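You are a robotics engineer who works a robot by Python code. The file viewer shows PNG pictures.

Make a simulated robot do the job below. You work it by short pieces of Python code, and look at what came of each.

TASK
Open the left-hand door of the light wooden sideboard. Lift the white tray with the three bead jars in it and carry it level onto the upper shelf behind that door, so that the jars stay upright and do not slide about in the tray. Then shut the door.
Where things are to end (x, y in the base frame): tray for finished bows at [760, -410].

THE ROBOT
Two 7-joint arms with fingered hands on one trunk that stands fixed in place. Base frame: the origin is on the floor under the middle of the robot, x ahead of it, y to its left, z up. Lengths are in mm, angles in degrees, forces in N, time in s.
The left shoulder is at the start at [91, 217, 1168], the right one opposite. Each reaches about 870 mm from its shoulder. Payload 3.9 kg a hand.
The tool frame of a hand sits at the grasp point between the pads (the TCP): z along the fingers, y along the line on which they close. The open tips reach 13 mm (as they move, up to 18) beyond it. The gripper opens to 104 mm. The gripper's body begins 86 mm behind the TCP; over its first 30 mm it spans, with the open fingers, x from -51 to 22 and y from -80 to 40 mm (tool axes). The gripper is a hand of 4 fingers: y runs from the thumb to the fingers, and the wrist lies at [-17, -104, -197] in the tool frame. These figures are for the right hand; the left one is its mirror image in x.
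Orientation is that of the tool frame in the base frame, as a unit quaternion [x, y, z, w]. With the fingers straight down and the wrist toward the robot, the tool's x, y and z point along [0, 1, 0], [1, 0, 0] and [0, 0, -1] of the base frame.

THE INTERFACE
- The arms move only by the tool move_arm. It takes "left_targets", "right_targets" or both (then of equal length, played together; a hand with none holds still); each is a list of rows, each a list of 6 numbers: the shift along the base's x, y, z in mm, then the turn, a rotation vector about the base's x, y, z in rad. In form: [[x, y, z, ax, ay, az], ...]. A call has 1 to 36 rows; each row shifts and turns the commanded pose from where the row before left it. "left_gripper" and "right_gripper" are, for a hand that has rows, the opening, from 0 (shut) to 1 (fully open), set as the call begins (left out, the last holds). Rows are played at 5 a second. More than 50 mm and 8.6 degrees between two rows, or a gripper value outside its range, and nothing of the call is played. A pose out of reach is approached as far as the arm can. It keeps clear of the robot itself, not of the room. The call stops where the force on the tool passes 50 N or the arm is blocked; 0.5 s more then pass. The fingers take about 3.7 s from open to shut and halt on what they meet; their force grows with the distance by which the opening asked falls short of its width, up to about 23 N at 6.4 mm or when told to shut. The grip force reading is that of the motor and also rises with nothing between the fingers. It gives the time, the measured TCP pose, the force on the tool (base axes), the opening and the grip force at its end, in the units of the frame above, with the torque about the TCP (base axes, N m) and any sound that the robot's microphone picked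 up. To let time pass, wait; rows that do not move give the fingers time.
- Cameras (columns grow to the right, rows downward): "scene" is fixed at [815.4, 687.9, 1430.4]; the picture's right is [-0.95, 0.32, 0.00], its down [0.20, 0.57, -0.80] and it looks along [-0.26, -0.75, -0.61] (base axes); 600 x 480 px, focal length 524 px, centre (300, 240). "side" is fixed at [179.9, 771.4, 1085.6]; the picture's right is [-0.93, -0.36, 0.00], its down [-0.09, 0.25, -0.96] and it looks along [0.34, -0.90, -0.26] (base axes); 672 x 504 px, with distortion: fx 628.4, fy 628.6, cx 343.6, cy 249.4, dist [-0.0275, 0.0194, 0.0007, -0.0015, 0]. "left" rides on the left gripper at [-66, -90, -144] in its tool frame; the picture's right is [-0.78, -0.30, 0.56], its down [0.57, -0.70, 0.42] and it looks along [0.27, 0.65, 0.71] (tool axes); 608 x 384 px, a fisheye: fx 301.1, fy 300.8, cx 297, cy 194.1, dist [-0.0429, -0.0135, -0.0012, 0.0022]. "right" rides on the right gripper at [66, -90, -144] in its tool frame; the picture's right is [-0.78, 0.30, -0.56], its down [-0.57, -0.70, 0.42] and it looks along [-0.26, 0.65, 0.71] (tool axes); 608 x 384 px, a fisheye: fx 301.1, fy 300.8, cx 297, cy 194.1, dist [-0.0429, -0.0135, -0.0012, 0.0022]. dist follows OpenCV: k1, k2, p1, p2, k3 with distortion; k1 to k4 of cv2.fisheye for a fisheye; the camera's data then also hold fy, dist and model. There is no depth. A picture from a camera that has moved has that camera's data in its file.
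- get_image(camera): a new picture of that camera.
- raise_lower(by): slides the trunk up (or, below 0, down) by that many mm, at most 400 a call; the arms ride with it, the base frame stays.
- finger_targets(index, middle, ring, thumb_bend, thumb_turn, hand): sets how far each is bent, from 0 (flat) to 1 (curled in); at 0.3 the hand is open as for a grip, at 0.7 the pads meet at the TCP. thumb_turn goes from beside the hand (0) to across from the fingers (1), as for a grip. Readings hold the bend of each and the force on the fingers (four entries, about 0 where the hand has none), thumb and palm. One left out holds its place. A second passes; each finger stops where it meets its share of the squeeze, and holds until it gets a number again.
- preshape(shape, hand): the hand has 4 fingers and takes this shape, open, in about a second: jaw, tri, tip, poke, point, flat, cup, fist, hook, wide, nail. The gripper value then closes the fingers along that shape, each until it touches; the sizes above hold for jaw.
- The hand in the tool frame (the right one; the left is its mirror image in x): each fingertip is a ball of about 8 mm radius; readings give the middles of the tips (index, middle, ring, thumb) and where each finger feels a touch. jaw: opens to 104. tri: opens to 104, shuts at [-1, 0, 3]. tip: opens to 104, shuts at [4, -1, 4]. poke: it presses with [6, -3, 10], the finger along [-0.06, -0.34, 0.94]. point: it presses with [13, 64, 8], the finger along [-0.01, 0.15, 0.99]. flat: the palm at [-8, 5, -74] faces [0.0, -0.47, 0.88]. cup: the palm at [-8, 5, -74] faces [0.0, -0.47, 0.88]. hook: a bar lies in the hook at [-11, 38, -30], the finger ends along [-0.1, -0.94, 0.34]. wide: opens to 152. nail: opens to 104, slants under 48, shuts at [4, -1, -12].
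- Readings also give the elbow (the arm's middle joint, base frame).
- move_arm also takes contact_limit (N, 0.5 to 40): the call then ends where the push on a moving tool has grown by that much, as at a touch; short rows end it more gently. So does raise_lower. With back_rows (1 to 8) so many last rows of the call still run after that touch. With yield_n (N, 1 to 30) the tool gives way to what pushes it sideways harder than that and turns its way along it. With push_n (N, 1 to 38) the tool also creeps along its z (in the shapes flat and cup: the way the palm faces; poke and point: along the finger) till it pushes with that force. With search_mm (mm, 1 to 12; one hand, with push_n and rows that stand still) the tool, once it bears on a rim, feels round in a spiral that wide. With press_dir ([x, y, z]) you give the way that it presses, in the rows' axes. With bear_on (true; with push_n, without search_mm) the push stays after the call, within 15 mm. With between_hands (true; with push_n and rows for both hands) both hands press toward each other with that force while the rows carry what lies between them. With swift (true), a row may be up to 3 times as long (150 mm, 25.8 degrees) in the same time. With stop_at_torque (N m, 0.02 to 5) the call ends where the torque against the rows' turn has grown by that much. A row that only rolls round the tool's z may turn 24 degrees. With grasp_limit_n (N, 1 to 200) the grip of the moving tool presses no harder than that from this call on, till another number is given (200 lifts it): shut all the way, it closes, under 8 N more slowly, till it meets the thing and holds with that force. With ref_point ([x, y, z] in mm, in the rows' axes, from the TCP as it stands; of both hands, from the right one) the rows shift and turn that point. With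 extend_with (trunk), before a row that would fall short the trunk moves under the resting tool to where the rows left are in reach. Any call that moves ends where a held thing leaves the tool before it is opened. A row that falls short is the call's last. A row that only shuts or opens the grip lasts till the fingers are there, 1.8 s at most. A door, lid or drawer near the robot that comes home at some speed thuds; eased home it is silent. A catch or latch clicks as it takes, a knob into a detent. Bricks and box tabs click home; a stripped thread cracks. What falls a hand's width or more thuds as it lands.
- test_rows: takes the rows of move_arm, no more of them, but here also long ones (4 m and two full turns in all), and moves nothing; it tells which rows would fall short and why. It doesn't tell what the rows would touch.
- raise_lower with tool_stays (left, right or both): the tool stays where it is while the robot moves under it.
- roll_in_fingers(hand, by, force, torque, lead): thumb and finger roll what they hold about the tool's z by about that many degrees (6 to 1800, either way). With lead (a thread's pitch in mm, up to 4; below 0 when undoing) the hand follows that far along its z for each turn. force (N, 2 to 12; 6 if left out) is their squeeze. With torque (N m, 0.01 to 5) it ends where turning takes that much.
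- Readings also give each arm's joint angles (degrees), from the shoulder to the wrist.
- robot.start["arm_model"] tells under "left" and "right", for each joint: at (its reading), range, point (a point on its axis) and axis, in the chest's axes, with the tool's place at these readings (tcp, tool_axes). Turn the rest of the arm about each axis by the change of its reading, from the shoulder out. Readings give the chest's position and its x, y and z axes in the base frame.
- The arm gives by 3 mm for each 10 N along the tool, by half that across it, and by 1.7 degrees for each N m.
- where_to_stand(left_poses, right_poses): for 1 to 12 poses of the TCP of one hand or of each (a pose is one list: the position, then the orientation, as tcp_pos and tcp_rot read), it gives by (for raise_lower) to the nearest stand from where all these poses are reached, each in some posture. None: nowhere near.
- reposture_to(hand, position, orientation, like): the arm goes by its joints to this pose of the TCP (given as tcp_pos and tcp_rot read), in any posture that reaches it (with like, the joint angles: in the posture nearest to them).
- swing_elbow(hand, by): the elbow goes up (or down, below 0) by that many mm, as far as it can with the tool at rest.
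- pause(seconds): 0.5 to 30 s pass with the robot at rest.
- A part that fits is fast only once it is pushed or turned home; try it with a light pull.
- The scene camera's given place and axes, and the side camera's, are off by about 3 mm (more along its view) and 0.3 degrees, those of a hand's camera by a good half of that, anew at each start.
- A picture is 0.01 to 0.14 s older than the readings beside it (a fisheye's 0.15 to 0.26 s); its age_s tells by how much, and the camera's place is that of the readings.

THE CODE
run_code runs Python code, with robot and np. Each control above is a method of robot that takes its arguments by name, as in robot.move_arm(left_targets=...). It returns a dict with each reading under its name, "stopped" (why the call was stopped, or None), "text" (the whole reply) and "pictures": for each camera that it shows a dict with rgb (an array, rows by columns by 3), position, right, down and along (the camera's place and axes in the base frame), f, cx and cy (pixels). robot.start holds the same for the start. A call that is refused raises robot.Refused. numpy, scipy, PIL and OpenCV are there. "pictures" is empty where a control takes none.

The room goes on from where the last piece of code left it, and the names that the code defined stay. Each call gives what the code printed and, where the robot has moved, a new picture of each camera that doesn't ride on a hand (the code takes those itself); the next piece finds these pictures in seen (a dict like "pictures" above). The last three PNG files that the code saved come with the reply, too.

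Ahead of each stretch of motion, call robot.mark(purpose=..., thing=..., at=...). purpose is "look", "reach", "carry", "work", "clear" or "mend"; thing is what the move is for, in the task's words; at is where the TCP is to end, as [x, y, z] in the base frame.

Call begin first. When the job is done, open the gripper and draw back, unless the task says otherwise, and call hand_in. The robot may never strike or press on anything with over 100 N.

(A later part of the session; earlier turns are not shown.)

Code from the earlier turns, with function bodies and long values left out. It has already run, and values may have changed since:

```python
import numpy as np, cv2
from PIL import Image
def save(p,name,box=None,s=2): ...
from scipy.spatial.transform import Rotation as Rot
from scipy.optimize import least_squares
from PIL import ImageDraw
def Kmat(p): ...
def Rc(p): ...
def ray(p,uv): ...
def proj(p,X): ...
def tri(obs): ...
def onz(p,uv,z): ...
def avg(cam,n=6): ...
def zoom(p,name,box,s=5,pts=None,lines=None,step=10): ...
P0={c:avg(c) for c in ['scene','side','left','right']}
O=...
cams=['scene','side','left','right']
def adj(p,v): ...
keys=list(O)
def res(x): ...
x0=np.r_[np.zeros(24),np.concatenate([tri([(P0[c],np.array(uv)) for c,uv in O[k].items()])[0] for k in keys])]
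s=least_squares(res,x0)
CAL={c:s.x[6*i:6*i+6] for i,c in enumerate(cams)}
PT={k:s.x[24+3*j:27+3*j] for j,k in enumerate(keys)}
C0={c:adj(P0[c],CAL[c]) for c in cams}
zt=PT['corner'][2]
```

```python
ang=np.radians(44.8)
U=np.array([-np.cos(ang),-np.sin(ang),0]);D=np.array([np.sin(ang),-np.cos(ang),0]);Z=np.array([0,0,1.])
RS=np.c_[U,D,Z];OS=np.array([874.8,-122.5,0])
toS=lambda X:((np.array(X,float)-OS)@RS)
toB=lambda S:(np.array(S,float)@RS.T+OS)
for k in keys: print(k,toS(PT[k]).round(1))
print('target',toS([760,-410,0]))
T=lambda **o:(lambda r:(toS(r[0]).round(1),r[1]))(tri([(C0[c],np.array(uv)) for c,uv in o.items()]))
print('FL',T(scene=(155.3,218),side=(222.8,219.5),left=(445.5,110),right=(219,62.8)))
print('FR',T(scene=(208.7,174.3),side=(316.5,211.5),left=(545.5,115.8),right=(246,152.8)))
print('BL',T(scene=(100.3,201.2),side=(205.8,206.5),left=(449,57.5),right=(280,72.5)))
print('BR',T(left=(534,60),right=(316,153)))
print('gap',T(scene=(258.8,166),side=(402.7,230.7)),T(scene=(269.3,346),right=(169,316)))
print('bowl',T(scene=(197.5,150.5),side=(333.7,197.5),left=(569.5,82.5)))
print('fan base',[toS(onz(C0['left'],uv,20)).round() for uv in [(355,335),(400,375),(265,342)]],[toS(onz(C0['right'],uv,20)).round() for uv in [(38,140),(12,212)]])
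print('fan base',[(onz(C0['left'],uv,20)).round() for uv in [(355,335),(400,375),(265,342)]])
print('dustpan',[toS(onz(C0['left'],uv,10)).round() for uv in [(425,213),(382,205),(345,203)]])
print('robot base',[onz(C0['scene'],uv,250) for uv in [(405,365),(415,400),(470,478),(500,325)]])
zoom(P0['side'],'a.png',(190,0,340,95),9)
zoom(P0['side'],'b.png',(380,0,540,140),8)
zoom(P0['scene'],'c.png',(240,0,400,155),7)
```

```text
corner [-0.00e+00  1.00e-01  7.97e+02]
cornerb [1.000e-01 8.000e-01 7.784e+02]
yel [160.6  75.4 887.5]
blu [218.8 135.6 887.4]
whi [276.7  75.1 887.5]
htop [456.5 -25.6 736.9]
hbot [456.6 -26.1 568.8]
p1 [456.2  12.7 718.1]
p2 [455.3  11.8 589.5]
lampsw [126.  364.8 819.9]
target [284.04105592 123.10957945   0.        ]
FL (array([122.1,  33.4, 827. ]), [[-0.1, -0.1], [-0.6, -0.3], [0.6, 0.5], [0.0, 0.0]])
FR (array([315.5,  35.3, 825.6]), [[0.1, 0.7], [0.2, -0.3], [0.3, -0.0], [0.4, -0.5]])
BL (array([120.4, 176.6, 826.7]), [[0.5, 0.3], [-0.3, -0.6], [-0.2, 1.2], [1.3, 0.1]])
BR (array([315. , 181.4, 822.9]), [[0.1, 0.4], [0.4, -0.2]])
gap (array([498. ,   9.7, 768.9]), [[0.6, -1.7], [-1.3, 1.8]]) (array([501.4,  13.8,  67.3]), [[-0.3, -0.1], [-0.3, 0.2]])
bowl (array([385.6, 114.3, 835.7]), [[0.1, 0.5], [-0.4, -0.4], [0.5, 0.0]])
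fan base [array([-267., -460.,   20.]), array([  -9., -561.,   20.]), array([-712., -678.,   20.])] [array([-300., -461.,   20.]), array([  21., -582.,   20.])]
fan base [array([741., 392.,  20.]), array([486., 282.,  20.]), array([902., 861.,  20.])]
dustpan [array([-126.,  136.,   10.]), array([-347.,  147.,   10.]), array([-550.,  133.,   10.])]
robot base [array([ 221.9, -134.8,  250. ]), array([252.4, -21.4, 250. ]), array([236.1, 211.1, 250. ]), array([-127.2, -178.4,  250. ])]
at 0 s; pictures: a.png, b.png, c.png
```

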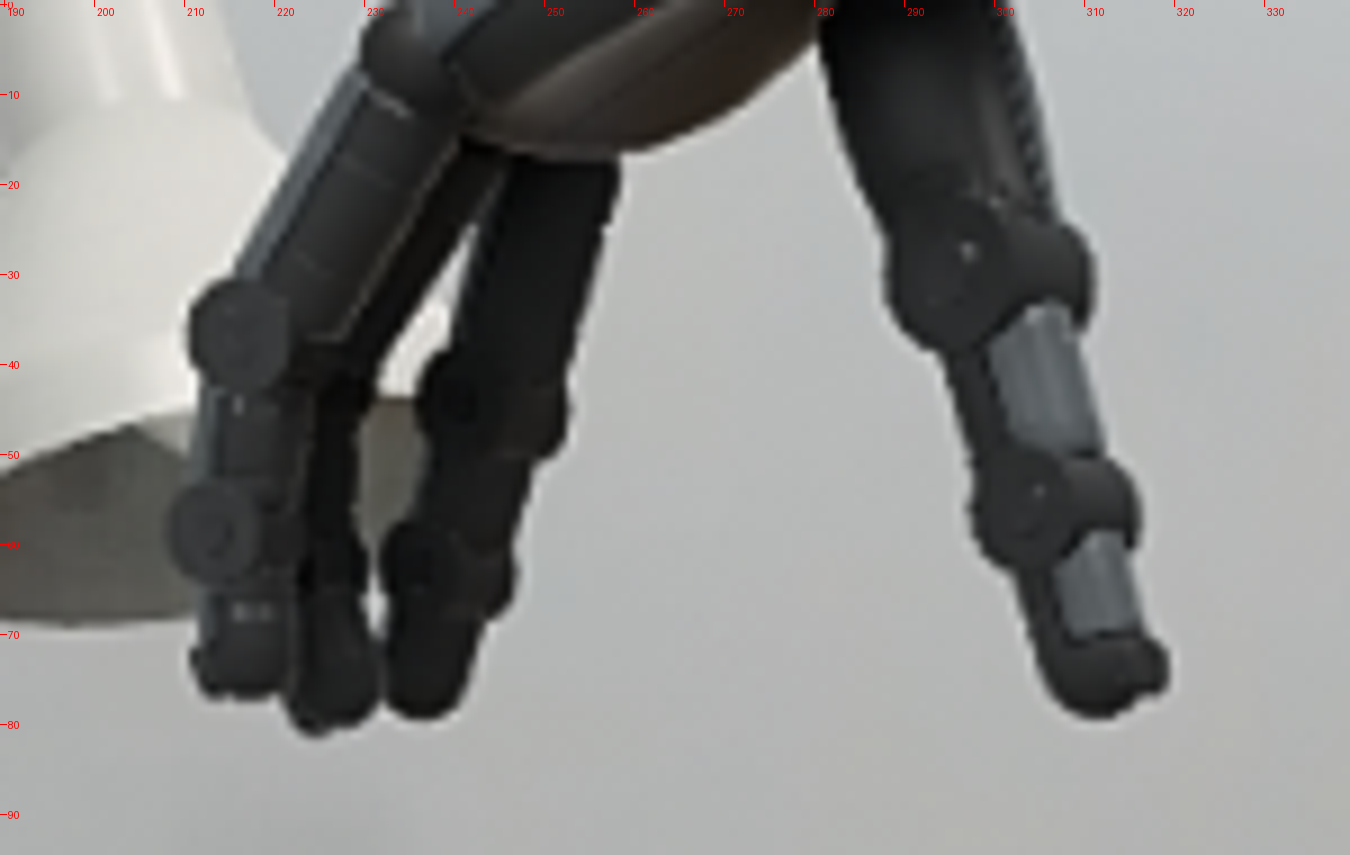

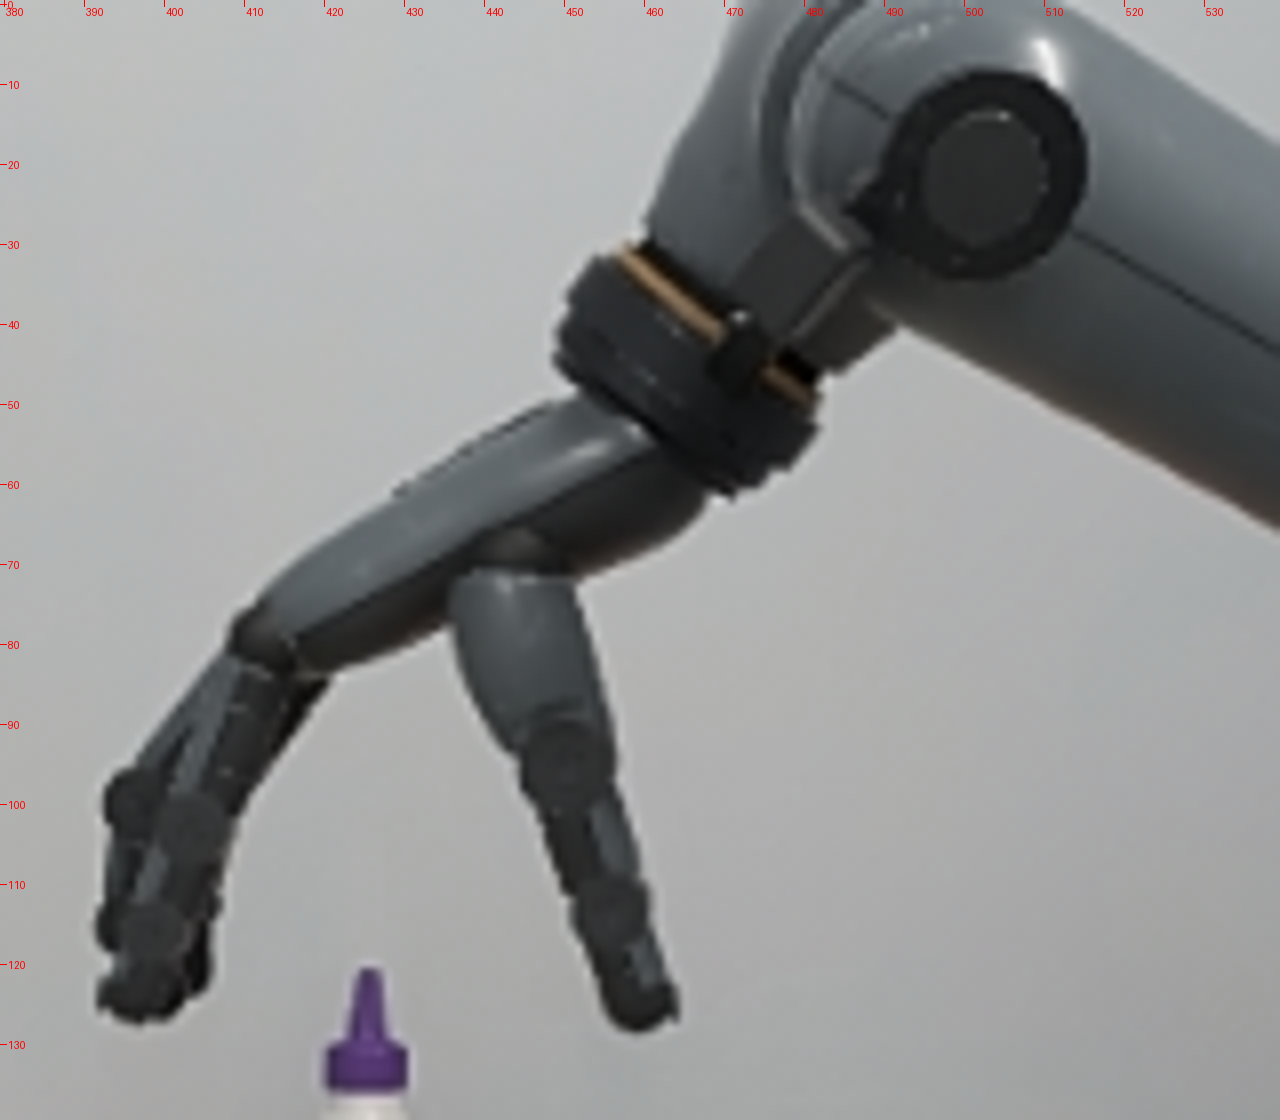

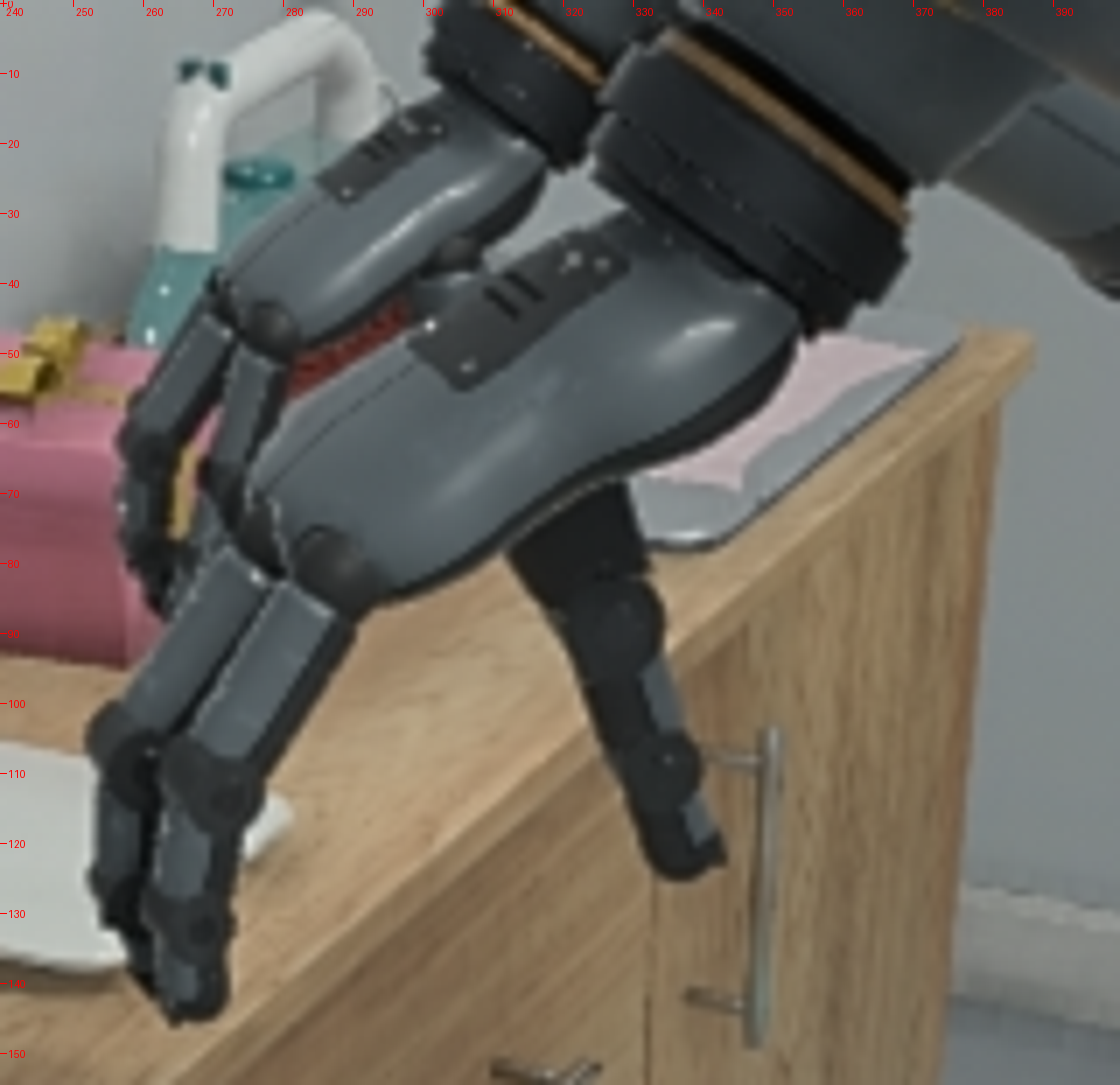

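```python
np.set_printoptions(suppress=True,precision=2,linewidth=160)
ST=dict(robot.start)
def pose(h,r=None):
    r=r or ST;return np.array(r[h+'_tcp_pos'],float),Rot.from_quat(r[h+'_tcp_rot'])
def ontool(p,uv,h,x,r=None):
    t,R=pose(h,r);o,d=ray(p,uv);o=R.inv().apply(o-t);d=R.inv().apply(d);return (o+d*(x-o[0])/d[0]).round(1)
zz=lambda b,s,x,y:(b[0]+x/s-.5,b[1]+y/s-.5)
for n,xy,x in [('mcp',(410,50),36),('pip',(240,335),45),('dip',(212,530),44),('tip',(250,660),35),('mtip',(338,690),11),('itip',(425,680),-11),('tmcp',(985,275),-5),('tip_',(1055,510),-2),('ttip',(1090,672),0)]:
    print(n,ontool(C0['side'],zz((190,0),9,*xy),'left',x))
for n,xy,x in [('imcp',(262,640),13),('ipip',(195,825),13),('idip',(155,930),13),('tbase',(505,555),8),('tmcp',(567,765),4),('tip_',(610,910),2),('ttip',(637,1003),0),('cuff',(560,345),-17),('cuff',(735,495),-17),('cuff',(600,258),-17),('cuff',(818,425),-17),('wr',(690,70),-17),('back',(400,487),-10),('back',(300,565),-10)]:
    print(n,ontool(C0['side'],zz((380,0),8,*xy),'right',x))
AM=robot.start['arm_model']
def fk(h,q,cz):
    m=AM[h];R=np.eye(3);t=np.zeros(3);pts=[];ax=[]
    for i in range(7):
        p=np.array(m['point'][i]);a=np.array(m['axis'][i]);a=a/np.linalg.norm(a)
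        pts.append(R@p+t);ax.append(R@a)
        Ri=Rot.from_rotvec(a*np.radians(q[i]-m['at'][i])).as_matrix()
        t=t+R@(p-Ri@p);R=R@Ri
    c=np.array([.5,-.4,cz])
    return R@np.array(m['tcp'])+t+c,Rot.from_matrix(R@np.array(m['tool_axes']).T),np.array(pts)+c,np.array(ax)
def ik(h,p,R,q0,cz,wl=0.02):
    rg=np.array(AM[h]['range']);mid=rg.mean(1);half=(rg[:,1]-rg[:,0])/2;q0=np.clip(np.array(q0,float),rg[:,0]+1.1,rg[:,1]-1.1)
    def f(q):
        t,r,_,_=fk(h,q,cz);return np.r_[t-p,(r*R.inv()).as_rotvec()*300,(q-q0)*wl,0.5*((q-mid)/half)**3]
    s=least_squares(f,q0,bounds=(rg[:,0]+1,rg[:,1]-1));return s.x,np.linalg.norm(s.fun[:6])
Rz=lambda a:Rot.from_rotvec([0,0,np.radians(a)])
RH0=Rot.from_matrix(np.c_[-Z,-U,D])
HINGE=np.array([5.,21,0]);HB=np.array([456.5,-25.8,665])
def doorpose(a,rel,deep=6):
    bar=toB(HINGE+Rz(-a).apply(HB-HINGE));R=Rz(-a+rel)*RH0
    return bar+R.apply([0,0,deep]),R
for cz in [848,898]:
    q=ST['left_joint angles'];p0,R0=pose('left');p0=p0+[0,0,cz-1148.4];p1,R1=doorpose(0,-12)
    for s_ in np.linspace(0,1,8):
        q,e=ik('left',p0+(p1-p0)*s_,Rot.from_rotvec((R1*R0.inv()).as_rotvec()*s_)*R0,q,cz)
    for a in range(0,91,15):
        q,e=ik('left',*doorpose(a,-12+a/90*37),q,cz);print(cz,a,q.round(),round(e,1),toS(fk('left',q,cz)[2][3]).round())
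L=[list(doorpose(a,-12+a/90*37)[0])+list(doorpose(a,-12+a/90*37)[1].as_quat()) for a in (0,30,60,88)]
print(robot.where_to_stand(left_poses=L)['text'])
```

```text
mcp [ 36.   31.8 -79.5]
pip [ 45.   56.2 -41.2]
dip [ 44.   63.1 -14.6]
tip [35.  63.4  3.6]
mtip [11.  63.3  7.8]
itip [-11.   61.    6.3]
tmcp [ -5.  -37.8 -50.2]
tip_ [ -2.  -49.7 -17.3]
ttip [  0.  -55.7   5.5]
imcp [ 13.   30.6 -77. ]
ipip [ 13.   45.8 -34.6]
idip [ 13.   55.2 -10. ]
tbase [  8. -25. -96.]
tmcp [  4.  -40.5 -49. ]
tip_ [  2.  -51.5 -16.2]
ttip [  0.  -58.4   5.1]
cuff [ -17.   -30.8 -143.1]
cuff [ -17.   -72.8 -109.4]
cuff [ -17.   -39.3 -162.1]
cuff [ -17.   -91.  -124.7]
wr [ -17.   -58.2 -202.2]
back [ -10.     4.3 -111.6]
back [-10.   27.9 -94.1]
848 0 [ 107.  -22. -101.   50. -163.   64.   25.] 41.1 [ 328. -502.  865.]
848 15 [ 118.  -14. -111.   81. -163.   77.   47.] 0.0 [ 310. -506.  923.]
848 30 [ 138.  -14. -124.  109. -163.   85.   77.] 0.0 [ 351. -525.  988.]
848 45 [ 148.  -22. -134.  126. -163.   95.  101.] 33.4 [ 406. -535.  986.]
848 60 [ 142.  -22. -144.  134. -163.  106.  108.] 113.1 [ 385. -525.  972.]
848 75 [ 145.  -22. -146.  140. -163.  107.  113.] 212.7 [ 390. -528.  979.]
848 90 [ 150.  -22. -146.  142. -163.  101.  117.] 328.2 [ 405. -538.  992.]
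898 0 [ 104.  -22. -105.   52. -163.   63.   28.] 62.4 [ 323. -502.  903.]
898 15 [ 114.  -22. -118.   73. -163.   77.   51.] 0.0 [ 333. -502.  935.]
898 30 [ 131.  -22. -129.  102. -163.   87.   79.] 0.0 [ 363. -512.  991.]
898 45 [ 138.  -22. -135.  121. -163.   96.   94.] 50.0 [ 379. -520. 1011.]
898 60 [ 134.  -22. -146.  129. -163.  106.  103.] 125.0 [ 362. -514.  997.]
898 75 [ 139.  -22. -146.  137. -163.  105.  108.] 223.2 [ 375. -520. 1013.]
898 90 [ 145.  -22. -146.  139. -163.   99.  112.] 336.9 [ 392. -529. 1030.]
by: None
at 0 s; pictures: scene, side
```

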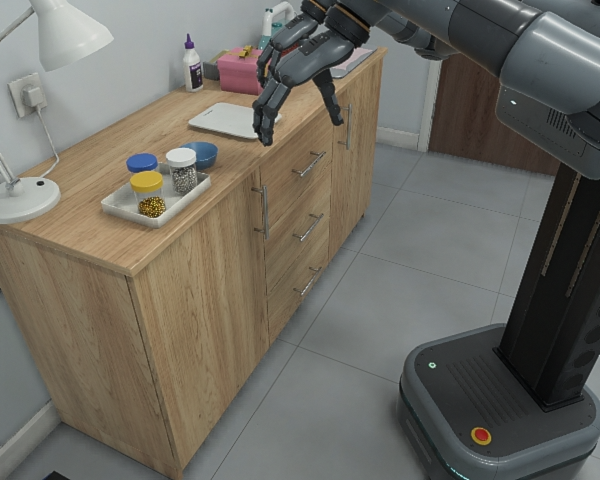

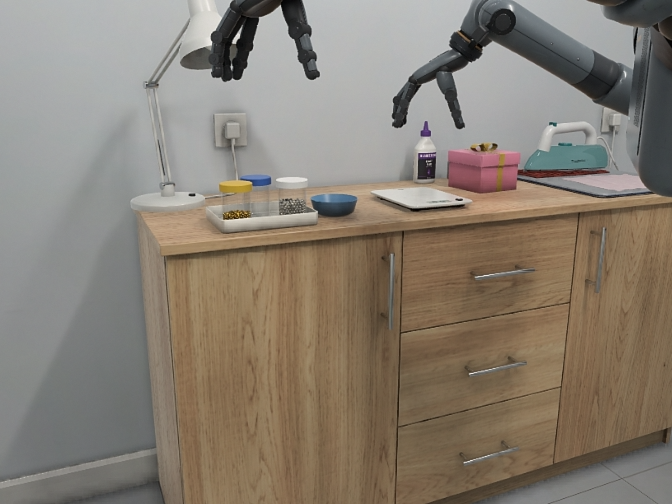

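```python
import time
def rod(a,t):
    K=np.array([[0,-a[2],a[1]],[a[2],0,-a[0]],[-a[1],a[0],0]]);return np.eye(3)+np.sin(t)*K+(1-np.cos(t))*K@K
MM={h:dict(P=np.array(AM[h]['point']),A=np.array(AM[h]['axis'])/np.linalg.norm(AM[h]['axis'],axis=1)[:,None],at=np.array(AM[h]['at']),rg=np.array(AM[h]['range']),tcp=np.array(AM[h]['tcp']),T=np.array(AM[h]['tool_axes']).T) for h in AM}
def fkm(h,q,cz):
    m=MM[h];R=np.eye(3);t=np.array([.5,-.4,cz]);pts=np.zeros((7,3));ax=np.zeros((7,3));dq=np.radians(q-m['at'])
    for i in range(7):
        p=m['P'][i];pts[i]=R@p+t;ax[i]=R@m['A'][i];Ri=rod(m['A'][i],dq[i]);t=t+R@(p-Ri@p);R=R@Ri
    return R@m['tcp']+t,R@m['T'],pts,ax
def ik(h,p,R,q0,cz,n=60,k=0.03):
    m=MM[h];rg=m['rg'];mid=rg.mean(1);half=(rg[:,1]-rg[:,0])/2;q=np.clip(np.array(q0,float),rg[:,0]+3,rg[:,1]-3);Rm=R.as_matrix()
    for it in range(n):
        t,r,pts,ax=fkm(h,q,cz);e=np.r_[(p-t)/300,cv2.Rodrigues(Rm@r.T)[0].ravel()]
        if it>4 and np.linalg.norm(e)<1e-3: break
        J=np.r_[np.cross(ax,t-pts).T/300,ax.T];w=np.ones(7)
        for _ in range(3):
            Jw=J*w;Jp=Jw.T@np.linalg.inv(Jw@Jw.T+1e-3*np.eye(6))
            dq=w*(Jp@e+(np.eye(7)-Jp@Jw)@(-(k if it<5 else 0)*((q-mid)/half)**5*3))
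            bad=((q<=rg[:,0]+3.01)&(dq<0))|((q>=rg[:,1]-3.01)&(dq>0))
            if not bad.any(): break
            w[bad]=0
        dq*=min(1,.3/max(abs(dq).max(),1e-9));q=np.clip(q+np.degrees(dq),rg[:,0]+3,rg[:,1]-3)
    return q,np.linalg.norm(e)*300
def marg(h,q): rg=MM[h]['rg'];return min((q-rg[:,0]).min(),(rg[:,1]-q).min())
rng=np.random.default_rng(0)
def best(h,p,R,cz,n=8):
    b=(-99,None);rg=MM[h]['rg']
    for i in range(n):
        q,e=ik(h,p,R,rng.uniform(rg[:,0],rg[:,1])*.7+.3*rg.mean(1),cz,40)
        if e<1:
            for j in range(4): q,e=ik(h,p,R,q,cz,20,.15)
            if e<1 and marg(h,q)>b[0]: b=(marg(h,q),q)
    return b
def doorpose(a,rel,fl=1,deep=6,z=None):
    # fl=1: fingers on the hinge side; fl=-1: fingers on the free-edge side
    hb=HB.copy()
    if z: hb[2]=z
    bar=toB(HINGE+Rz(-a).apply(hb-HINGE));R=Rz(-a+rel)*Rot.from_matrix(np.c_[-fl*Z,-fl*U,D])
    return bar+R.apply([0,0,deep]),R
t0=time.time()
for h in ['left','right']:
  for fl in (1,-1):
    print(h,fl,'rel -40..80')
    for a in (0,30,60,75,90):
        print(a,[int(best(h,*doorpose(a,rel,fl),800,6)[0]) for rel in (-40,-20,0,20,40,60,80)])
print(time.time()-t0)
```

```text
left 1 rel -40..80
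0 [13, 3, -99, -99, -99, -99, -99]
30 [47, 35, 16, 16, 11, 3, -99]
60 [32, 32, 30, 22, 11, 14, 19]
75 [9, 18, 36, 27, 28, 19, 11]
90 [-99, -99, 12, 28, 45, 30, 35]
left -1 rel -40..80
0 [-99, 6, 19, 12, -99, -99, -99]
30 [10, 18, 53, 30, 34, 28, 30]
60 [-99, -99, 11, 32, 41, 29, 17]
75 [-99, -99, -99, -99, 20, 45, 32]
90 [-99, -99, -99, -99, -99, 3, 33]
right 1 rel -40..80
0 [31, 20, 17, 30, 39, 50, 28]
30 [10, 18, 19, 6, -99, -99, 9]
60 [-99, -99, -99, -99, 10, 21, 21]
75 [-99, -99, -99, -99, -99, 11, 16]
90 [-99, -99, -99, -99, -99, -99, -99]
right -1 rel -40..80
0 [8, 15, 22, 13, 17, 22, 33]
30 [-99, -99, 3, 3, 13, 9, 7]
60 [-99, -99, -99, -99, -99, -99, -99]
75 [-99, -99, -99, -99, -99, -99, -99]
90 [-99, -99, -99, -99, -99, -99, -99]
8.736697912216187
at 0 s; pictures: none, as the robot has not moved
```

```python
def slerp(R0,R1,s): return Rot.from_rotvec((R1*R0.inv()).as_rotvec()*s)*R0
for fl,r0,r1 in [(1,-30,15),(-1,5,70)]:
  for cz in [748,848,898]:
    q=np.array(ST['left_joint angles']);p0,R0=pose('left');p0=p0+[0,0,cz-1148.4];p1,R1=doorpose(0,r0,fl)
    for s_ in np.linspace(0,1,20):
        q,e=ik('left',p0+(p1-p0)*s_,slerp(R0,R1,s_),q,cz)
    for a in np.arange(0,89,4):
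        q,e=ik('left',*doorpose(a,r0+a/88*(r1-r0),fl),q,cz)
        if a in (0,20,44,68,88): print(fl,cz,a,q.round(),round(e,1),(fkm('left',q,cz)[2][3]).round())
  L=[list(doorpose(a,r0+a/88*(r1-r0),fl)[0])+list(doorpose(a,r0+a/88*(r1-r0),fl)[1].as_quat()) for a in (0,30,60,88)]
  print(robot.where_to_stand(left_poses=L)['text'],[robot.where_to_stand(left_poses=[l])['text'] for l in L])
```

```text
1 748 0 [ 125.  -17. -109.   55. -159.   48.   41.] 0.1 [275.  -0. 838.]
1 748 20 [ 167.  -20. -126.  102. -161.   62.   99.] 1.2 [142. -35. 926.]
1 748 44 [ 167.  -20. -128.  133. -161.   94.  111.] 83.5 [141. -35. 927.]
1 748 68 [ 154.  -20. -144.  141. -161.  110.  120.] 208.1 [196. -24. 909.]
1 748 88 [ 153.  -20. -144.  141. -161.  112.  123.] 344.8 [202. -23. 906.]
1 848 0 [ 117.  -20. -113.   55. -161.   49.   41.] 36.5 [284.   0. 903.]
1 848 20 [ 145.  -20. -124.   96. -161.   69.   80.] 28.9 [218. -24. 987.]
1 848 44 [ 158.  -20. -126.  129. -161.   92.  101.] 99.5 [ 176.  -31. 1013.]
1 848 68 [ 143.  -20. -143.  140. -161.  112.  110.] 222.8 [235. -16. 980.]
1 848 88 [ 144.  -20. -144.  141. -161.  112.  114.] 354.8 [232. -17. 984.]
1 898 0 [ 116.  -20. -119.   58. -161.   48.   47.] 67.7 [287.   3. 947.]
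1 898 20 [ 137.  -20. -123.   93. -161.   70.   73.] 50.2 [ 243.  -17. 1014.]
1 898 44 [ 147.  -20. -127.  125. -161.   93.   92.] 116.3 [ 215.  -24. 1040.]
1 898 68 [ 136.  -20. -144.  136. -161.  112.  105.] 234.6 [ 256.   -9. 1010.]
1 898 88 [ 140.  -20. -144.  141. -161.  112.  109.] 364.3 [ 244.  -13. 1022.]
by: -500.0 ['by: -500.0', 'by: -200.0', 'by: -200.0', 'by: -500.0']
-1 748 0 [ 113.   -3.  -89.   52. -161.   -3. -169.] 57.3 [330.  63. 837.]
-1 748 20 [ 111.   32.  -86.  102. -161.    9. -169.] 79.3 [358. 226. 887.]
-1 748 44 [ 105.   72.  -86.  129. -161.  -10. -169.] 94.8 [275. 409. 887.]
-1 748 68 [  96.   91.  -92.  111. -161.  -57. -169.] 116.1 [201. 469. 860.]
-1 748 88 [  83.   55.  -88.   34. -161. -112. -169.] 99.8 [335. 374. 785.]
-1 848 0 [  99.  -20.  -97.    5. -161.  -45. -169.] 124.4 [301.  18. 840.]
-1 848 20 [  91.  -20.  -67.    5. -161.  -58. -169.] 371.1 [305.  25. 823.]
-1 848 44 [  93.  -20. -144.    5. -124.  -68. -169.] 310.2 [311.  40. 801.]
-1 848 68 [  81.   21. -144.    5. -111. -112. -169.] 214.8 [373. 242. 799.]
-1 848 88 [  80.   33. -144.    5. -111. -112. -169.] 149.2 [365. 297. 812.]
-1 898 0 [  95.  -20.  -99.    5. -161.  -46. -169.] 140.4 [303.  23. 873.]
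-1 898 20 [  84.  -20.  -47.    5. -161.  -59. -169.] 329.8 [309.  34. 858.]
-1 898 44 [  88.  -20. -144.    5. -127.  -67. -169.] 300.8 [310.  45. 832.]
-1 898 68 [  86.  -20. -144.    5. -143.  -68. -169.] 426.5 [308.  48. 824.]
-1 898 88 [  76.   31. -144.    5. -111. -112. -169.] 159.9 [361. 297. 843.]
by: -500.0 ['by: -500.0', 'by: -200.0', 'by: -200.0', 'by: -500.0']
at 0 s; pictures: scene, side
```

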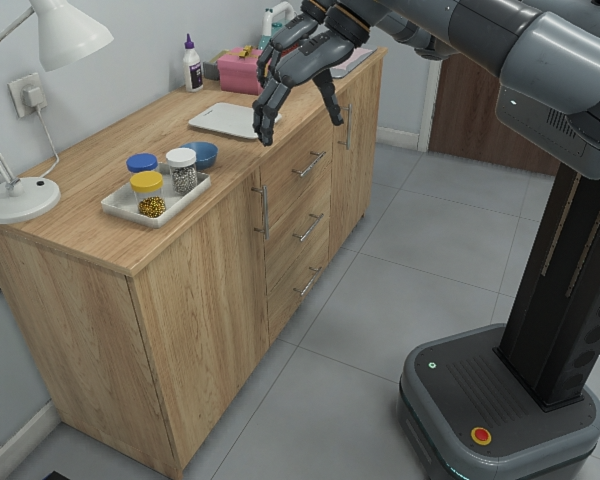

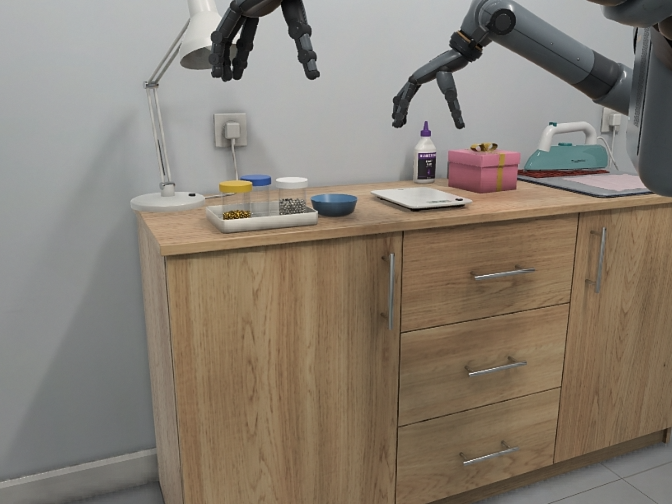

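```python
def doorpose(a,rel,fl=1,deep=6,z=None,pitch=0):
    hb=HB.copy()
    if z: hb[2]=z
    bar=toB(HINGE+Rz(-a).apply(hb-HINGE));R=Rz(-a+rel)*Rot.from_rotvec(-U*np.radians(pitch))*Rot.from_matrix(np.c_[-fl*Z,-fl*U,D])
    return bar+R.apply([0,0,deep]),R
PL=lambda pr:[float(v) for v in list(pr[0])+list(pr[1].as_quat())]
for fl,r0,r1,q0 in [(1,-30,20,[110,-15,-80,55,0,-48,-139]),(1,-38,15,[110,-15,-80,55,0,-48,-139]),(-1,5,70,[100,-10,-80,55,0,-20,20])]:
  for cz in [748,798,848]:
    q=np.array(q0,float)
    for a in np.arange(0,89,4):
        q,e=ik('left',*doorpose(a,r0+a/88*(r1-r0),fl,z=675),q,cz)
        if a in (0,20,44,68,88): print(fl,r0,cz,a,q.round(),round(e,1),(fkm('left',q,cz)[2][3]).round())
for pitch in (0,20,35):
    print(pitch,[(rel,robot.where_to_stand(left_poses=[PL(doorpose(0,rel,z=675,pitch=pitch))])['text']) for rel in (-20,-30,-35,-40,-50)])
    print(pitch,[(rel,robot.where_to_stand(left_poses=[PL(doorpose(86,rel,z=675,pitch=pitch))])['text']) for rel in (10,20,30,40)])
    print(pitch,[(rel,robot.where_to_stand(left_poses=[PL(doorpose(0,rel,-1,z=675,pitch=pitch))])['text']) for rel in (-10,0,10,20,30)])
```

```text
1 -30 748 0 [  99.   -9. -103.   60.   -7.  -50. -143.] 0.0 [336.  61. 757.]
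1 -30 748 20 [ 105.   21. -111.  105.  -20.  -61. -133.] 0.0 [373. 186. 832.]
1 -30 748 44 [  98.   62. -117.  126.  -60.  -43. -117.] 0.0 [316. 386. 841.]
1 -30 748 68 [  97.   88. -113.  112. -133.  -40.  -45.] 0.0 [213. 467. 851.]
1 -30 748 88 [  92.   74. -113.   72. -146.  -71.  -24.] 0.0 [271. 436. 832.]
1 -30 798 0 [  94.  -13. -107.   53.  -12.  -50. -139.] 0.0 [327.  53. 775.]
1 -30 798 20 [  98.   17. -113.  100.  -25.  -63. -133.] 0.0 [379. 181. 839.]
1 -30 798 44 [  92.   56. -119.  121.  -65.  -48. -116.] 0.0 [332. 373. 861.]
1 -30 798 68 [  91.   82. -115.  108. -128.  -44.  -54.] 0.0 [238. 458. 883.]
1 -30 798 88 [  87.   70. -113.   68. -143.  -73.  -29.] 0.0 [287. 427. 858.]
1 -30 848 0 [  87.  -18. -112.   44.  -17.  -48. -134.] 0.0 [311.  43. 791.]
1 -30 848 20 [  90.   14. -114.   94.  -32.  -63. -133.] 0.0 [378. 179. 842.]
1 -30 848 44 [  85.   52. -119.  115.  -70.  -50. -116.] 0.0 [342. 364. 873.]
1 -30 848 68 [  85.   76. -116.  102. -126.  -49.  -60.] 0.0 [262. 448. 908.]
1 -30 848 88 [  81.   64. -114.   61. -141.  -76.  -33.] 0.0 [303. 416. 878.]
1 -38 748 0 [  97.   -5. -102.   59.  -18.  -40. -137.] 0.0 [346.  78. 755.]
1 -38 748 20 [ 102.   24. -109.  103.  -30.  -51. -130.] 0.0 [377. 209. 820.]
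1 -38 748 44 [  92.   64. -109.  122.  -75.  -33. -105.] 0.0 [309. 400. 824.]
1 -38 748 68 [  98.   85. -114.  108. -138.  -45.  -39.] 0.0 [227. 459. 854.]
1 -38 748 88 [  92.   70. -113.   66. -147.  -77.  -22.] 0.0 [287. 423. 827.]
1 -38 798 0 [  92.   -9. -106.   53.  -24.  -40. -132.] 0.0 [337.  69. 775.]
1 -38 798 20 [  95.   21. -111.   98.  -36.  -52. -129.] 0.0 [381. 203. 829.]
1 -38 798 44 [  88.   59. -112.  117.  -79.  -38. -106.] 0.0 [324. 388. 849.]
1 -38 798 68 [  92.   79. -115.  104. -134.  -49.  -47.] 0.0 [250. 450. 884.]
1 -38 798 88 [  86.   66. -114.   62. -145.  -79.  -27.] 0.0 [302. 414. 851.]
1 -38 848 0 [  87.  -14. -111.   43.  -30.  -39. -125.] 0.0 [322.  57. 792.]
1 -38 848 20 [  87.   18. -111.   91.  -43.  -52. -128.] 0.0 [379. 200. 833.]
1 -38 848 44 [  82.   54. -113.  111.  -83.  -42. -105.] 0.0 [334. 377. 866.]
1 -38 848 68 [  86.   73. -116.   99. -132.  -52.  -54.] 0.0 [273. 440. 909.]
1 -38 848 88 [  81.   60. -114.   55. -143.  -82.  -31.] 0.0 [316. 402. 870.]
-1 5 748 0 [ 69. -11. -60.  53. -42.   7.   7.] 0.0 [322.  90. 642.]
-1 5 748 20 [ 64.  24. -72.  98. -44.  -1.  22.] 0.0 [355. 260. 649.]
-1 5 748 44 [ 37.  52. -51. 121. -42.  23.  14.] 0.0 [250. 415. 614.]
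-1 5 748 68 [ 23.  64. -29. 107. -24.  60.   2.] 0.0 [182. 468. 634.]
-1 5 748 88 [ 42.  60. -38.  67. -19.  92.  -4.] 0.0 [252. 440. 662.]
-1 5 798 0 [ 58. -17. -52.  47. -51.  13.  -1.] 0.1 [289.  76. 655.]
-1 5 798 20 [ 53.  19. -68.  93. -55.   5.  20.] 0.0 [324. 253. 642.]
-1 5 798 44 [ 28.  46. -49. 116. -48.  28.  10.] 0.0 [223. 401. 622.]
-1 5 798 68 [ 18.  59. -30. 103. -30.  63.  -2.] 0.0 [173. 456. 655.]
-1 5 798 88 [ 39.  56. -38.  63. -22.  94.  -8.] 0.0 [251. 431. 690.]
-1 5 848 0 [ 54. -20. -54.  43. -34.  14. -22.] 0.1 [271.  69. 690.]
-1 5 848 20 [ 44.  16. -69.  91. -39.   6.  -5.] 0.0 [294. 247. 654.]
-1 5 848 44 [ 27.  47. -57. 114. -36.  26.  -7.] 0.0 [215. 405. 669.]
-1 5 848 68 [ 21.  62. -41. 101. -22.  61. -14.] 0.0 [175. 463. 719.]
-1 5 848 88 [ 41.  56. -49.  59. -17.  94. -17.] 0.0 [254. 429. 741.]
0 [(-20, 'by: None'), (-30, 'by: -500.0'), (-35, 'by: -500.0'), (-40, 'by: -500.0'), (-50, 'by: -500.0')]
0 [(10, 'by: -500.0'), (20, 'by: -400.0'), (30, 'by: -300.0'), (40, 'by: -300.0')]
0 [(-10, 'by: -400.0'), (0, 'by: -400.0'), (10, 'by: -400.0'), (20, 'by: -400.0'), (30, 'by: -400.0')]
20 [(-20, 'by: None'), (-30, 'by: -400.0'), (-35, 'by: -400.0'), (-40, 'by: -400.0'), (-50, 'by: -400.0')]
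20 [(10, 'by: -400.0'), (20, 'by: -300.0'), (30, 'by: -200.0'), (40, 'by: -200.0')]
20 [(-10, 'by: None'), (0, 'by: -400.0'), (10, 'by: -400.0'), (20, 'by: -400.0'), (30, 'by: -400.0')]
35 [(-20, 'by: None'), (-30, 'by: None'), (-35, 'by: -400.0'), (-40, 'by: -400.0'), (-50, 'by: -400.0')]
35 [(10, 'by: -400.0'), (20, 'by: -200.0'), (30, 'by: -200.0'), (40, 'by: -100.0')]
35 [(-10, 'by: None'), (0, 'by: None'), (10, 'by: -400.0'), (20, 'by: None'), (30, 'by: None')]
at 0 s; pictures: scene, side
```

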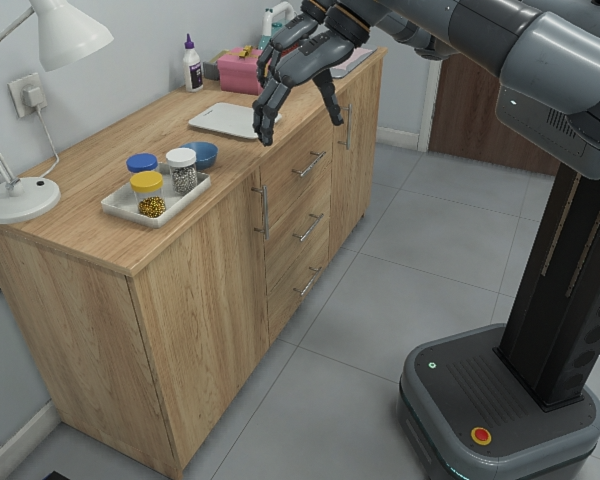

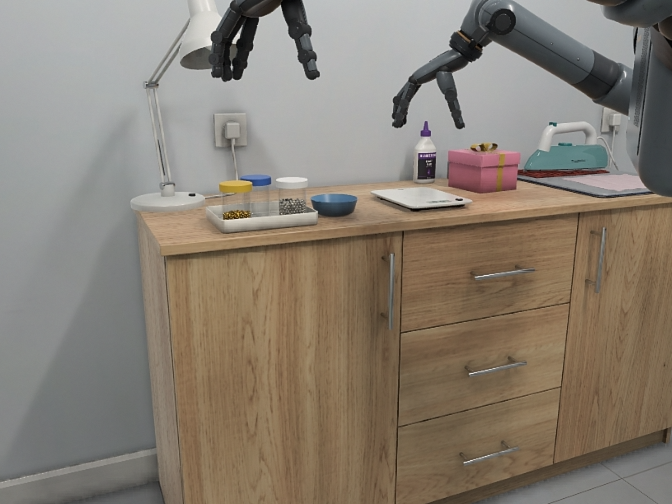

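```python
HB[2]=668
pg,Rg=doorpose(0,-30)
qg,e=ik('left',pg,Rg,[99,-9,-103,60,-7,-50,-143],748.4);print(pg,qg,e)
ppre=pg-Rg.apply([0,0,230]);print(ppre,toS(ppre))
q=qg
for s_ in np.linspace(0,1,8): q,e=ik('left',pg+(ppre-pg)*s_,Rg,q,748.4)
qpre=q;print(qpre,e)
q0=np.array(ST['left_joint angles'])
for s_ in np.linspace(0,1,9):
    t,R,pts,_=fkm('left',q0+(qpre-q0)*s_,1148.4);print(t.round(),toS(t).round(),'thumb',(t+R@[0,-60,0]).round(),'wrist',pts[5].round())
q=np.array(ST['right_joint angles']);pr,Rr=pose('right')
for cz in np.linspace(1018.4,748.4,6):
    q,e=ik('right',pr-[0,0,130],Rr,q,cz);print(cz,q.round(),round(e,1),fkm('right',q,cz)[2][3].round())
def Rtray(t,yaw=0): return Rz(yaw)*Rot.from_rotvec(U*np.radians(t))*Rot.from_matrix(np.c_[-U,D,-Z])
print(Rtray(20).apply([0,0,1])@RS)
pa,Ra=pr-[0,0,130],Rr
for S in [(212,31,812),(212,31,850),(277,-180,840),(277,-180,560),(277,49,550),(277,49,430)]:
    pb=toB(S)
    for s_ in np.linspace(0,1,10): q,e=ik('right',pa+(pb-pa)*s_,slerp(Ra,Rtray(20),s_),q,748.4)
    pa,Ra=pb,Rtray(20);print(S,q.round(),round(e,1),fkm('right',q,748.4)[2][3].round())
```

```text
[ 534.23 -431.66  668.  ] [  99.78   -9.22 -105.13   59.03   -6.67  -50.4  -141.25] 0.024415070153937336
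[ 475.48 -209.29  668.  ] [ 344.5  -219.79  668.  ]
[ 105.47   30.62 -116.82  116.96  -19.39  -70.97 -132.65] 0.011916833023586045
[ 581.   -3. 1098.] [ 125. -292. 1098.] thumb [ 521.   -4. 1098.] wrist [ 476.   13. 1294.]
[ 530.  -98. 1072.] [ 228. -261. 1072.] thumb [ 472.  -80. 1073.] wrist [ 451.  -13. 1263.]
[ 464. -174. 1062.] [ 328. -253. 1062.] thumb [ 412. -144. 1063.] wrist [ 427.  -33. 1232.]
[ 403. -228. 1070.] [ 409. -257. 1070.] thumb [ 355. -193. 1069.] wrist [ 404.  -48. 1201.]
[ 366. -264. 1088.] [ 460. -258. 1088.] thumb [ 318. -228. 1085.] wrist [ 383.  -57. 1171.]
[ 360. -282. 1105.] [ 477. -250. 1105.] thumb [ 309. -252. 1102.] wrist [ 364.  -61. 1141.]
[ 385. -281. 1109.] [ 460. -233. 1109.] thumb [ 328. -262. 1107.] wrist [ 348.  -61. 1111.]
[ 428. -258. 1095.] [ 413. -218. 1095.] thumb [ 368. -255. 1095.] wrist [ 335.  -56. 1081.]
[ 475. -209. 1068.] [ 344. -220. 1068.] thumb [ 417. -225. 1068.] wrist [ 324.  -46. 1051.]
1018.4 [-14.  67.  29. 132.  66. -82.  25.] 0.0 [  49. -494.  916.]
964.4 [-10.  72.  34. 130.  73. -86.  27.] 0.0 [  65. -504.  891.]
910.4 [ -6.  79.  38. 126.  81. -90.  28.] 0.0 [  79. -511.  872.]
856.4 [ -2.  87.  40. 121.  89. -92.  28.] 0.0 [  89. -513.  859.]
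802.4 [  2.  96.  40. 114.  96. -93.  27.] 0.0 [  95. -509.  851.]
748.4 [  5. 106.  39. 104. 104. -93.  25.] 0.0 [  94. -496.  848.]
[-0.    0.34 -0.94]
(212, 31, 812) [-63. 144.  75.  91.  60. -74.  91.] 76.0 [ 230. -400.  901.]
(212, 31, 850) [-63. 144.  79.  89.  61. -76.  87.] 80.8 [ 230. -400.  903.]
(277, -180, 840) [-40. 144.  72. 114.  80. -99. 106.] 30.6 [ 191. -384.  953.]
(277, -180, 560) [-63. 144.  56. 133.  50. -83. 134.] 52.7 [ 232. -406.  893.]
(277, 49, 550) [-63. 144.  41. 103.  45. -54. 122.] 70.7 [ 231. -410.  887.]
(277, 49, 430) [-63. 144.  29. 107.  33. -46. 136.] 131.7 [ 229. -415.  883.]
at 0 s; pictures: none, as the robot has not moved
```

```python
def upd(r,show=True,hs=('left','right')):
    global ST
    ST={**ST,**{k:v for k,v in r.items() if k!='pictures'}}
    if show:
        print('\n'.join(l for l in r['text'].split('\n') if not any(l.startswith(o+'_') for o in ('left','right') if o not in hs) and not l.startswith('chest axes')))
    return r
ppre=pg-Rg.apply([0,0,170])
qpre,e=ik('left',ppre,Rg,[100,20,-110,105,-18,-65,-134],748.4);print(qpre,e)
for s_ in np.linspace(0,1,6):
    t,R,pts,_=fkm('left',q0+(qpre-q0)*s_,748.4);print(toS(t).round())
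robot.mark(purpose='reach',thing='left-hand door of the sideboard',at=[float(v) for v in pg])
r=upd(robot.raise_lower(by=-120),False);print(r['stopped'])
r=upd(robot.raise_lower(by=-280,tool_stays='right'))
if r['stopped'] is None:
    r=upd(robot.reposture_to(hand='left',position=ppre.tolist(),orientation=Rg.as_quat().tolist(),like=qpre.tolist()))
    pl=adj(avg('left',4),CAL['left'])
    zoom(pl,'a.png',(0,0,608,384),2.2,pts=[PT['htop'],PT['hbot'],PT['p1'],PT['p2']],step=50)
```

```text
[ 102.68   21.73 -111.24  105.59  -15.15  -67.64 -136.45] 0.011171842584805667
[ 125. -292.  698.]
[ 294. -247.  668.]
[ 429. -239.  684.]
[ 487. -220.  716.]
[ 462. -184.  714.]
[ 374. -168.  668.]
None
time: 6.7
left_tcp_pos: [580.4, -4.8, 696.0]
left_tcp_rot: [0.707, 0.707, 0.0, 0.0]
left_contact_force: [0.4, 1.1, -0.6]
left_ft_torque: [-0.01, -0.01, 0.04]
left_grip_width: 103.9
left_gripper_force: 0.1
left_shape: jaw
left_bend: [0.3, 0.3, 0.3, 0.3, 0.98]
left_finger forces: [0.1, 0.0, 0.0, 0.0, 0.1, 0.0]
left_fingertips: [[-11.4, 58.9, 3.2], [10.8, 58.7, 3.6], [34.9, 60.4, 0.3], [0.3, -59.3, 0.9]]
left_joint angles: [92.2, 47.3, -60.2, 90.4, -112.1, 88.1, -119.2]
left_elbow: [351.0, 326.8, 828.6]
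right_tcp_pos: [462.2, -413.9, 888.8]
right_tcp_rot: [0.707, 0.708, -0.001, 0.0]
right_contact_force: [-0.4, -0.6, 0.0]
right_ft_torque: [0.03, -0.04, -0.03]
right_grip_width: 103.8
right_gripper_force: 0.1
right_shape: jaw
right_bend: [0.3, 0.3, 0.3, 0.3, 0.98]
right_finger forces: [0.0, 0.0, 0.0, 0.0, 0.0, 0.0]
right_fingertips: [[12.5, 58.4, 3.7], [-11.1, 59.7, 3.8], [-35.5, 59.8, -0.1], [0.4, -60.2, 0.8]]
right_joint angles: [20.0, 106.6, 25.5, 103.3, 104.4, -93.9, 24.9]
right_elbow: [98.0, -495.1, 852.6]
trunk travel left (down, up): [-200.0, 740.0]
chest position: [0.4, 0.2, 748.5]
time: 10.4
left_tcp_pos: [490.4, -267.3, 666.2]
left_tcp_rot: [0.433, 0.558, -0.433, 0.56]
left_contact_force: [-0.3, 0.0, 0.4]
left_ft_torque: [-0.01, 0.0, 0.01]
left_grip_width: 104.0
left_gripper_force: 0.1
left_shape: jaw
left_bend: [0.3, 0.3, 0.3, 0.3, 0.98]
left_finger forces: [0.0, 0.0, 0.0, 0.0, 0.1, 0.1]
left_fingertips: [[-11.4, 58.9, 3.2], [10.8, 58.7, 3.6], [34.9, 60.4, 0.3], [0.3, -59.3, 0.9]]
left_joint angles: [102.3, 22.0, -110.9, 105.5, -15.6, -67.3, -136.8]
left_elbow: [376.7, 194.5, 819.4]
right_tcp_pos: [462.3, -413.8, 888.2]
right_tcp_rot: [0.707, 0.708, -0.001, 0.0]
right_contact_force: [0.4, 0.0, -0.4]
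right_ft_torque: [0.01, -0.02, -0.02]
right_grip_width: 103.8
right_gripper_force: 0.0
right_shape: jaw
right_bend: [0.3, 0.3, 0.3, 0.3, 0.98]
right_finger forces: [0.1, 0.0, 0.0, 0.0, 0.0, 0.0]
right_fingertips: [[12.5, 58.4, 3.7], [-11.1, 59.7, 3.8], [-35.5, 59.8, -0.1], [0.4, -60.2, 0.8]]
right_joint angles: [20.3, 106.9, 25.2, 103.1, 104.7, -93.8, 24.9]
right_elbow: [97.8, -494.2, 853.6]
trunk travel left (down, up): [-200.0, 740.0]
chest position: [-0.4, -0.5, 745.8]
at 10 s; pictures: scene, side, a.png
```

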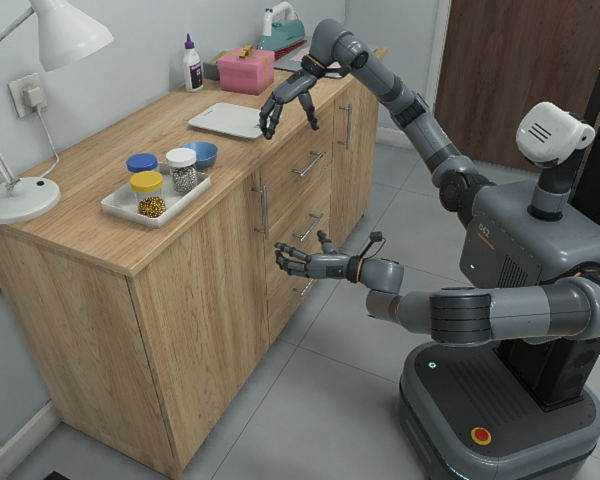

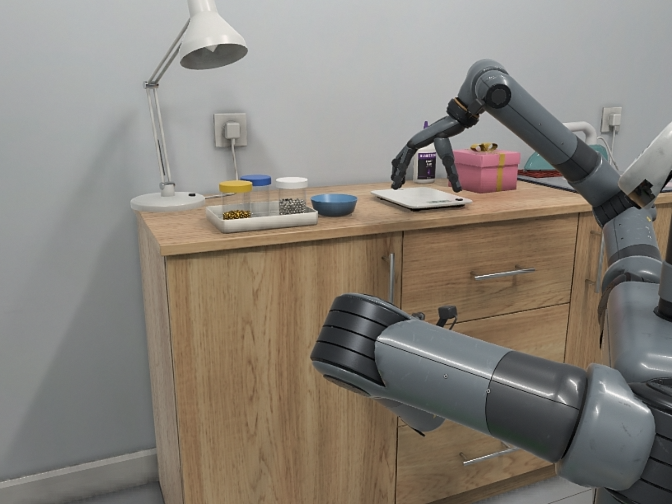

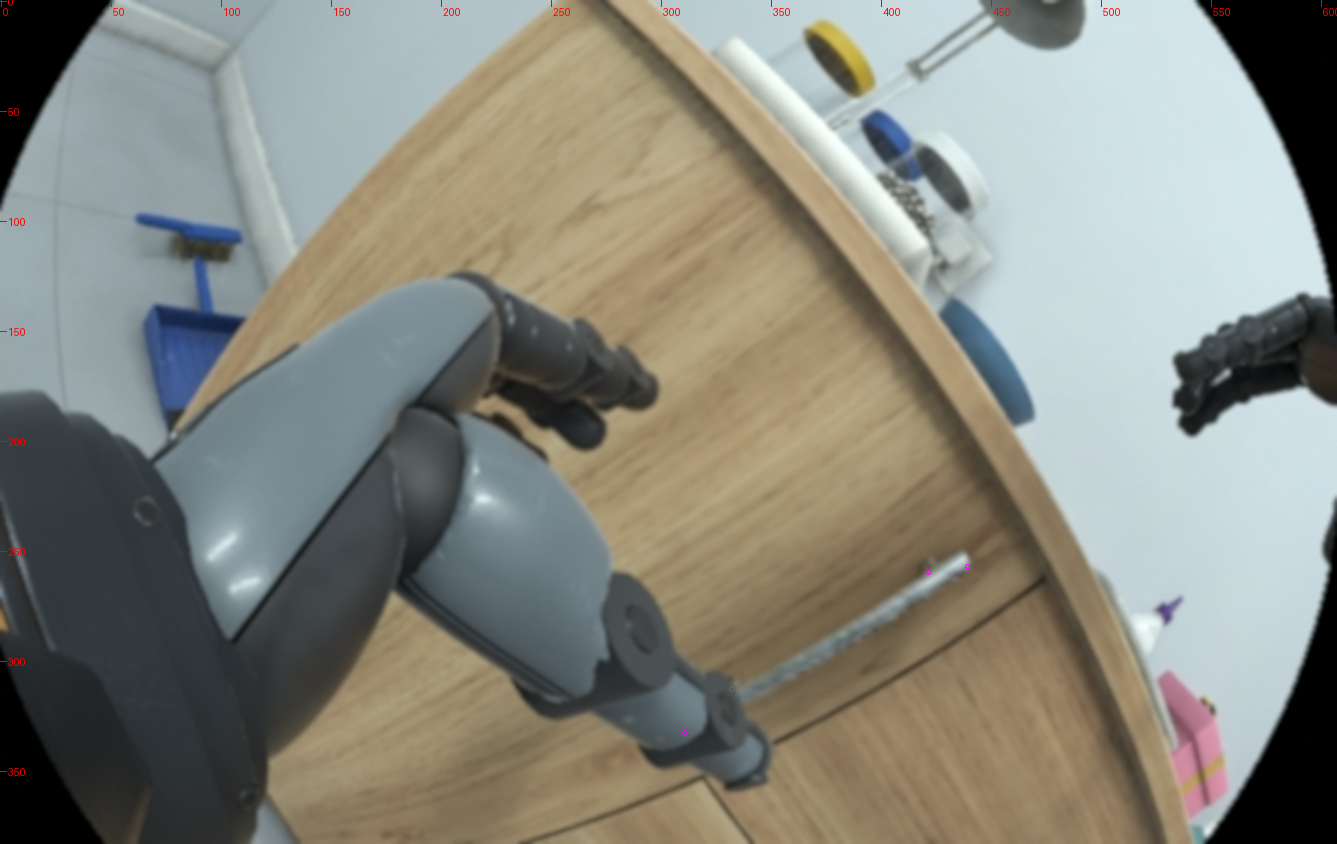

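```python
def ease(n):
    s=np.linspace(0,1,n+1)[1:];return .5-.5*np.cos(np.pi*s)
def rows_from(h,poses,start=None):
    p,R=start or pose(h);rows=[]
    for p2,R2 in poses:
        rows.append([float(v) for v in list(p2-p)+list((R2*R.inv()).as_rotvec())]);p,R=p2,R2
    return rows
def line(a,b,n): return [(a[0]+(b[0]-a[0])*s,slerp(a[1],b[1],s)) for s in ease(n)]
HB[0]=455.3
G=doorpose(0,-30,deep=4)
app=line(pose('left'),G,16)
def arc(a0,a1,n): return [doorpose(a,-30+a/88*50,deep=4) for a in a0+(a1-a0)*ease(n)]
t=robot.test_rows(left_targets=rows_from('left',app+arc(0,88,20)));print(t['text'])
```

```text
every row is in reach
left fingertips at the last pose, as now bent (base frame): [[641.0, 172.0, 682.0], [642.0, 171.0, 659.0], [644.0, 174.0, 635.0], [533.0, 220.0, 670.0]]
at 10 s; pictures: scene, side
```

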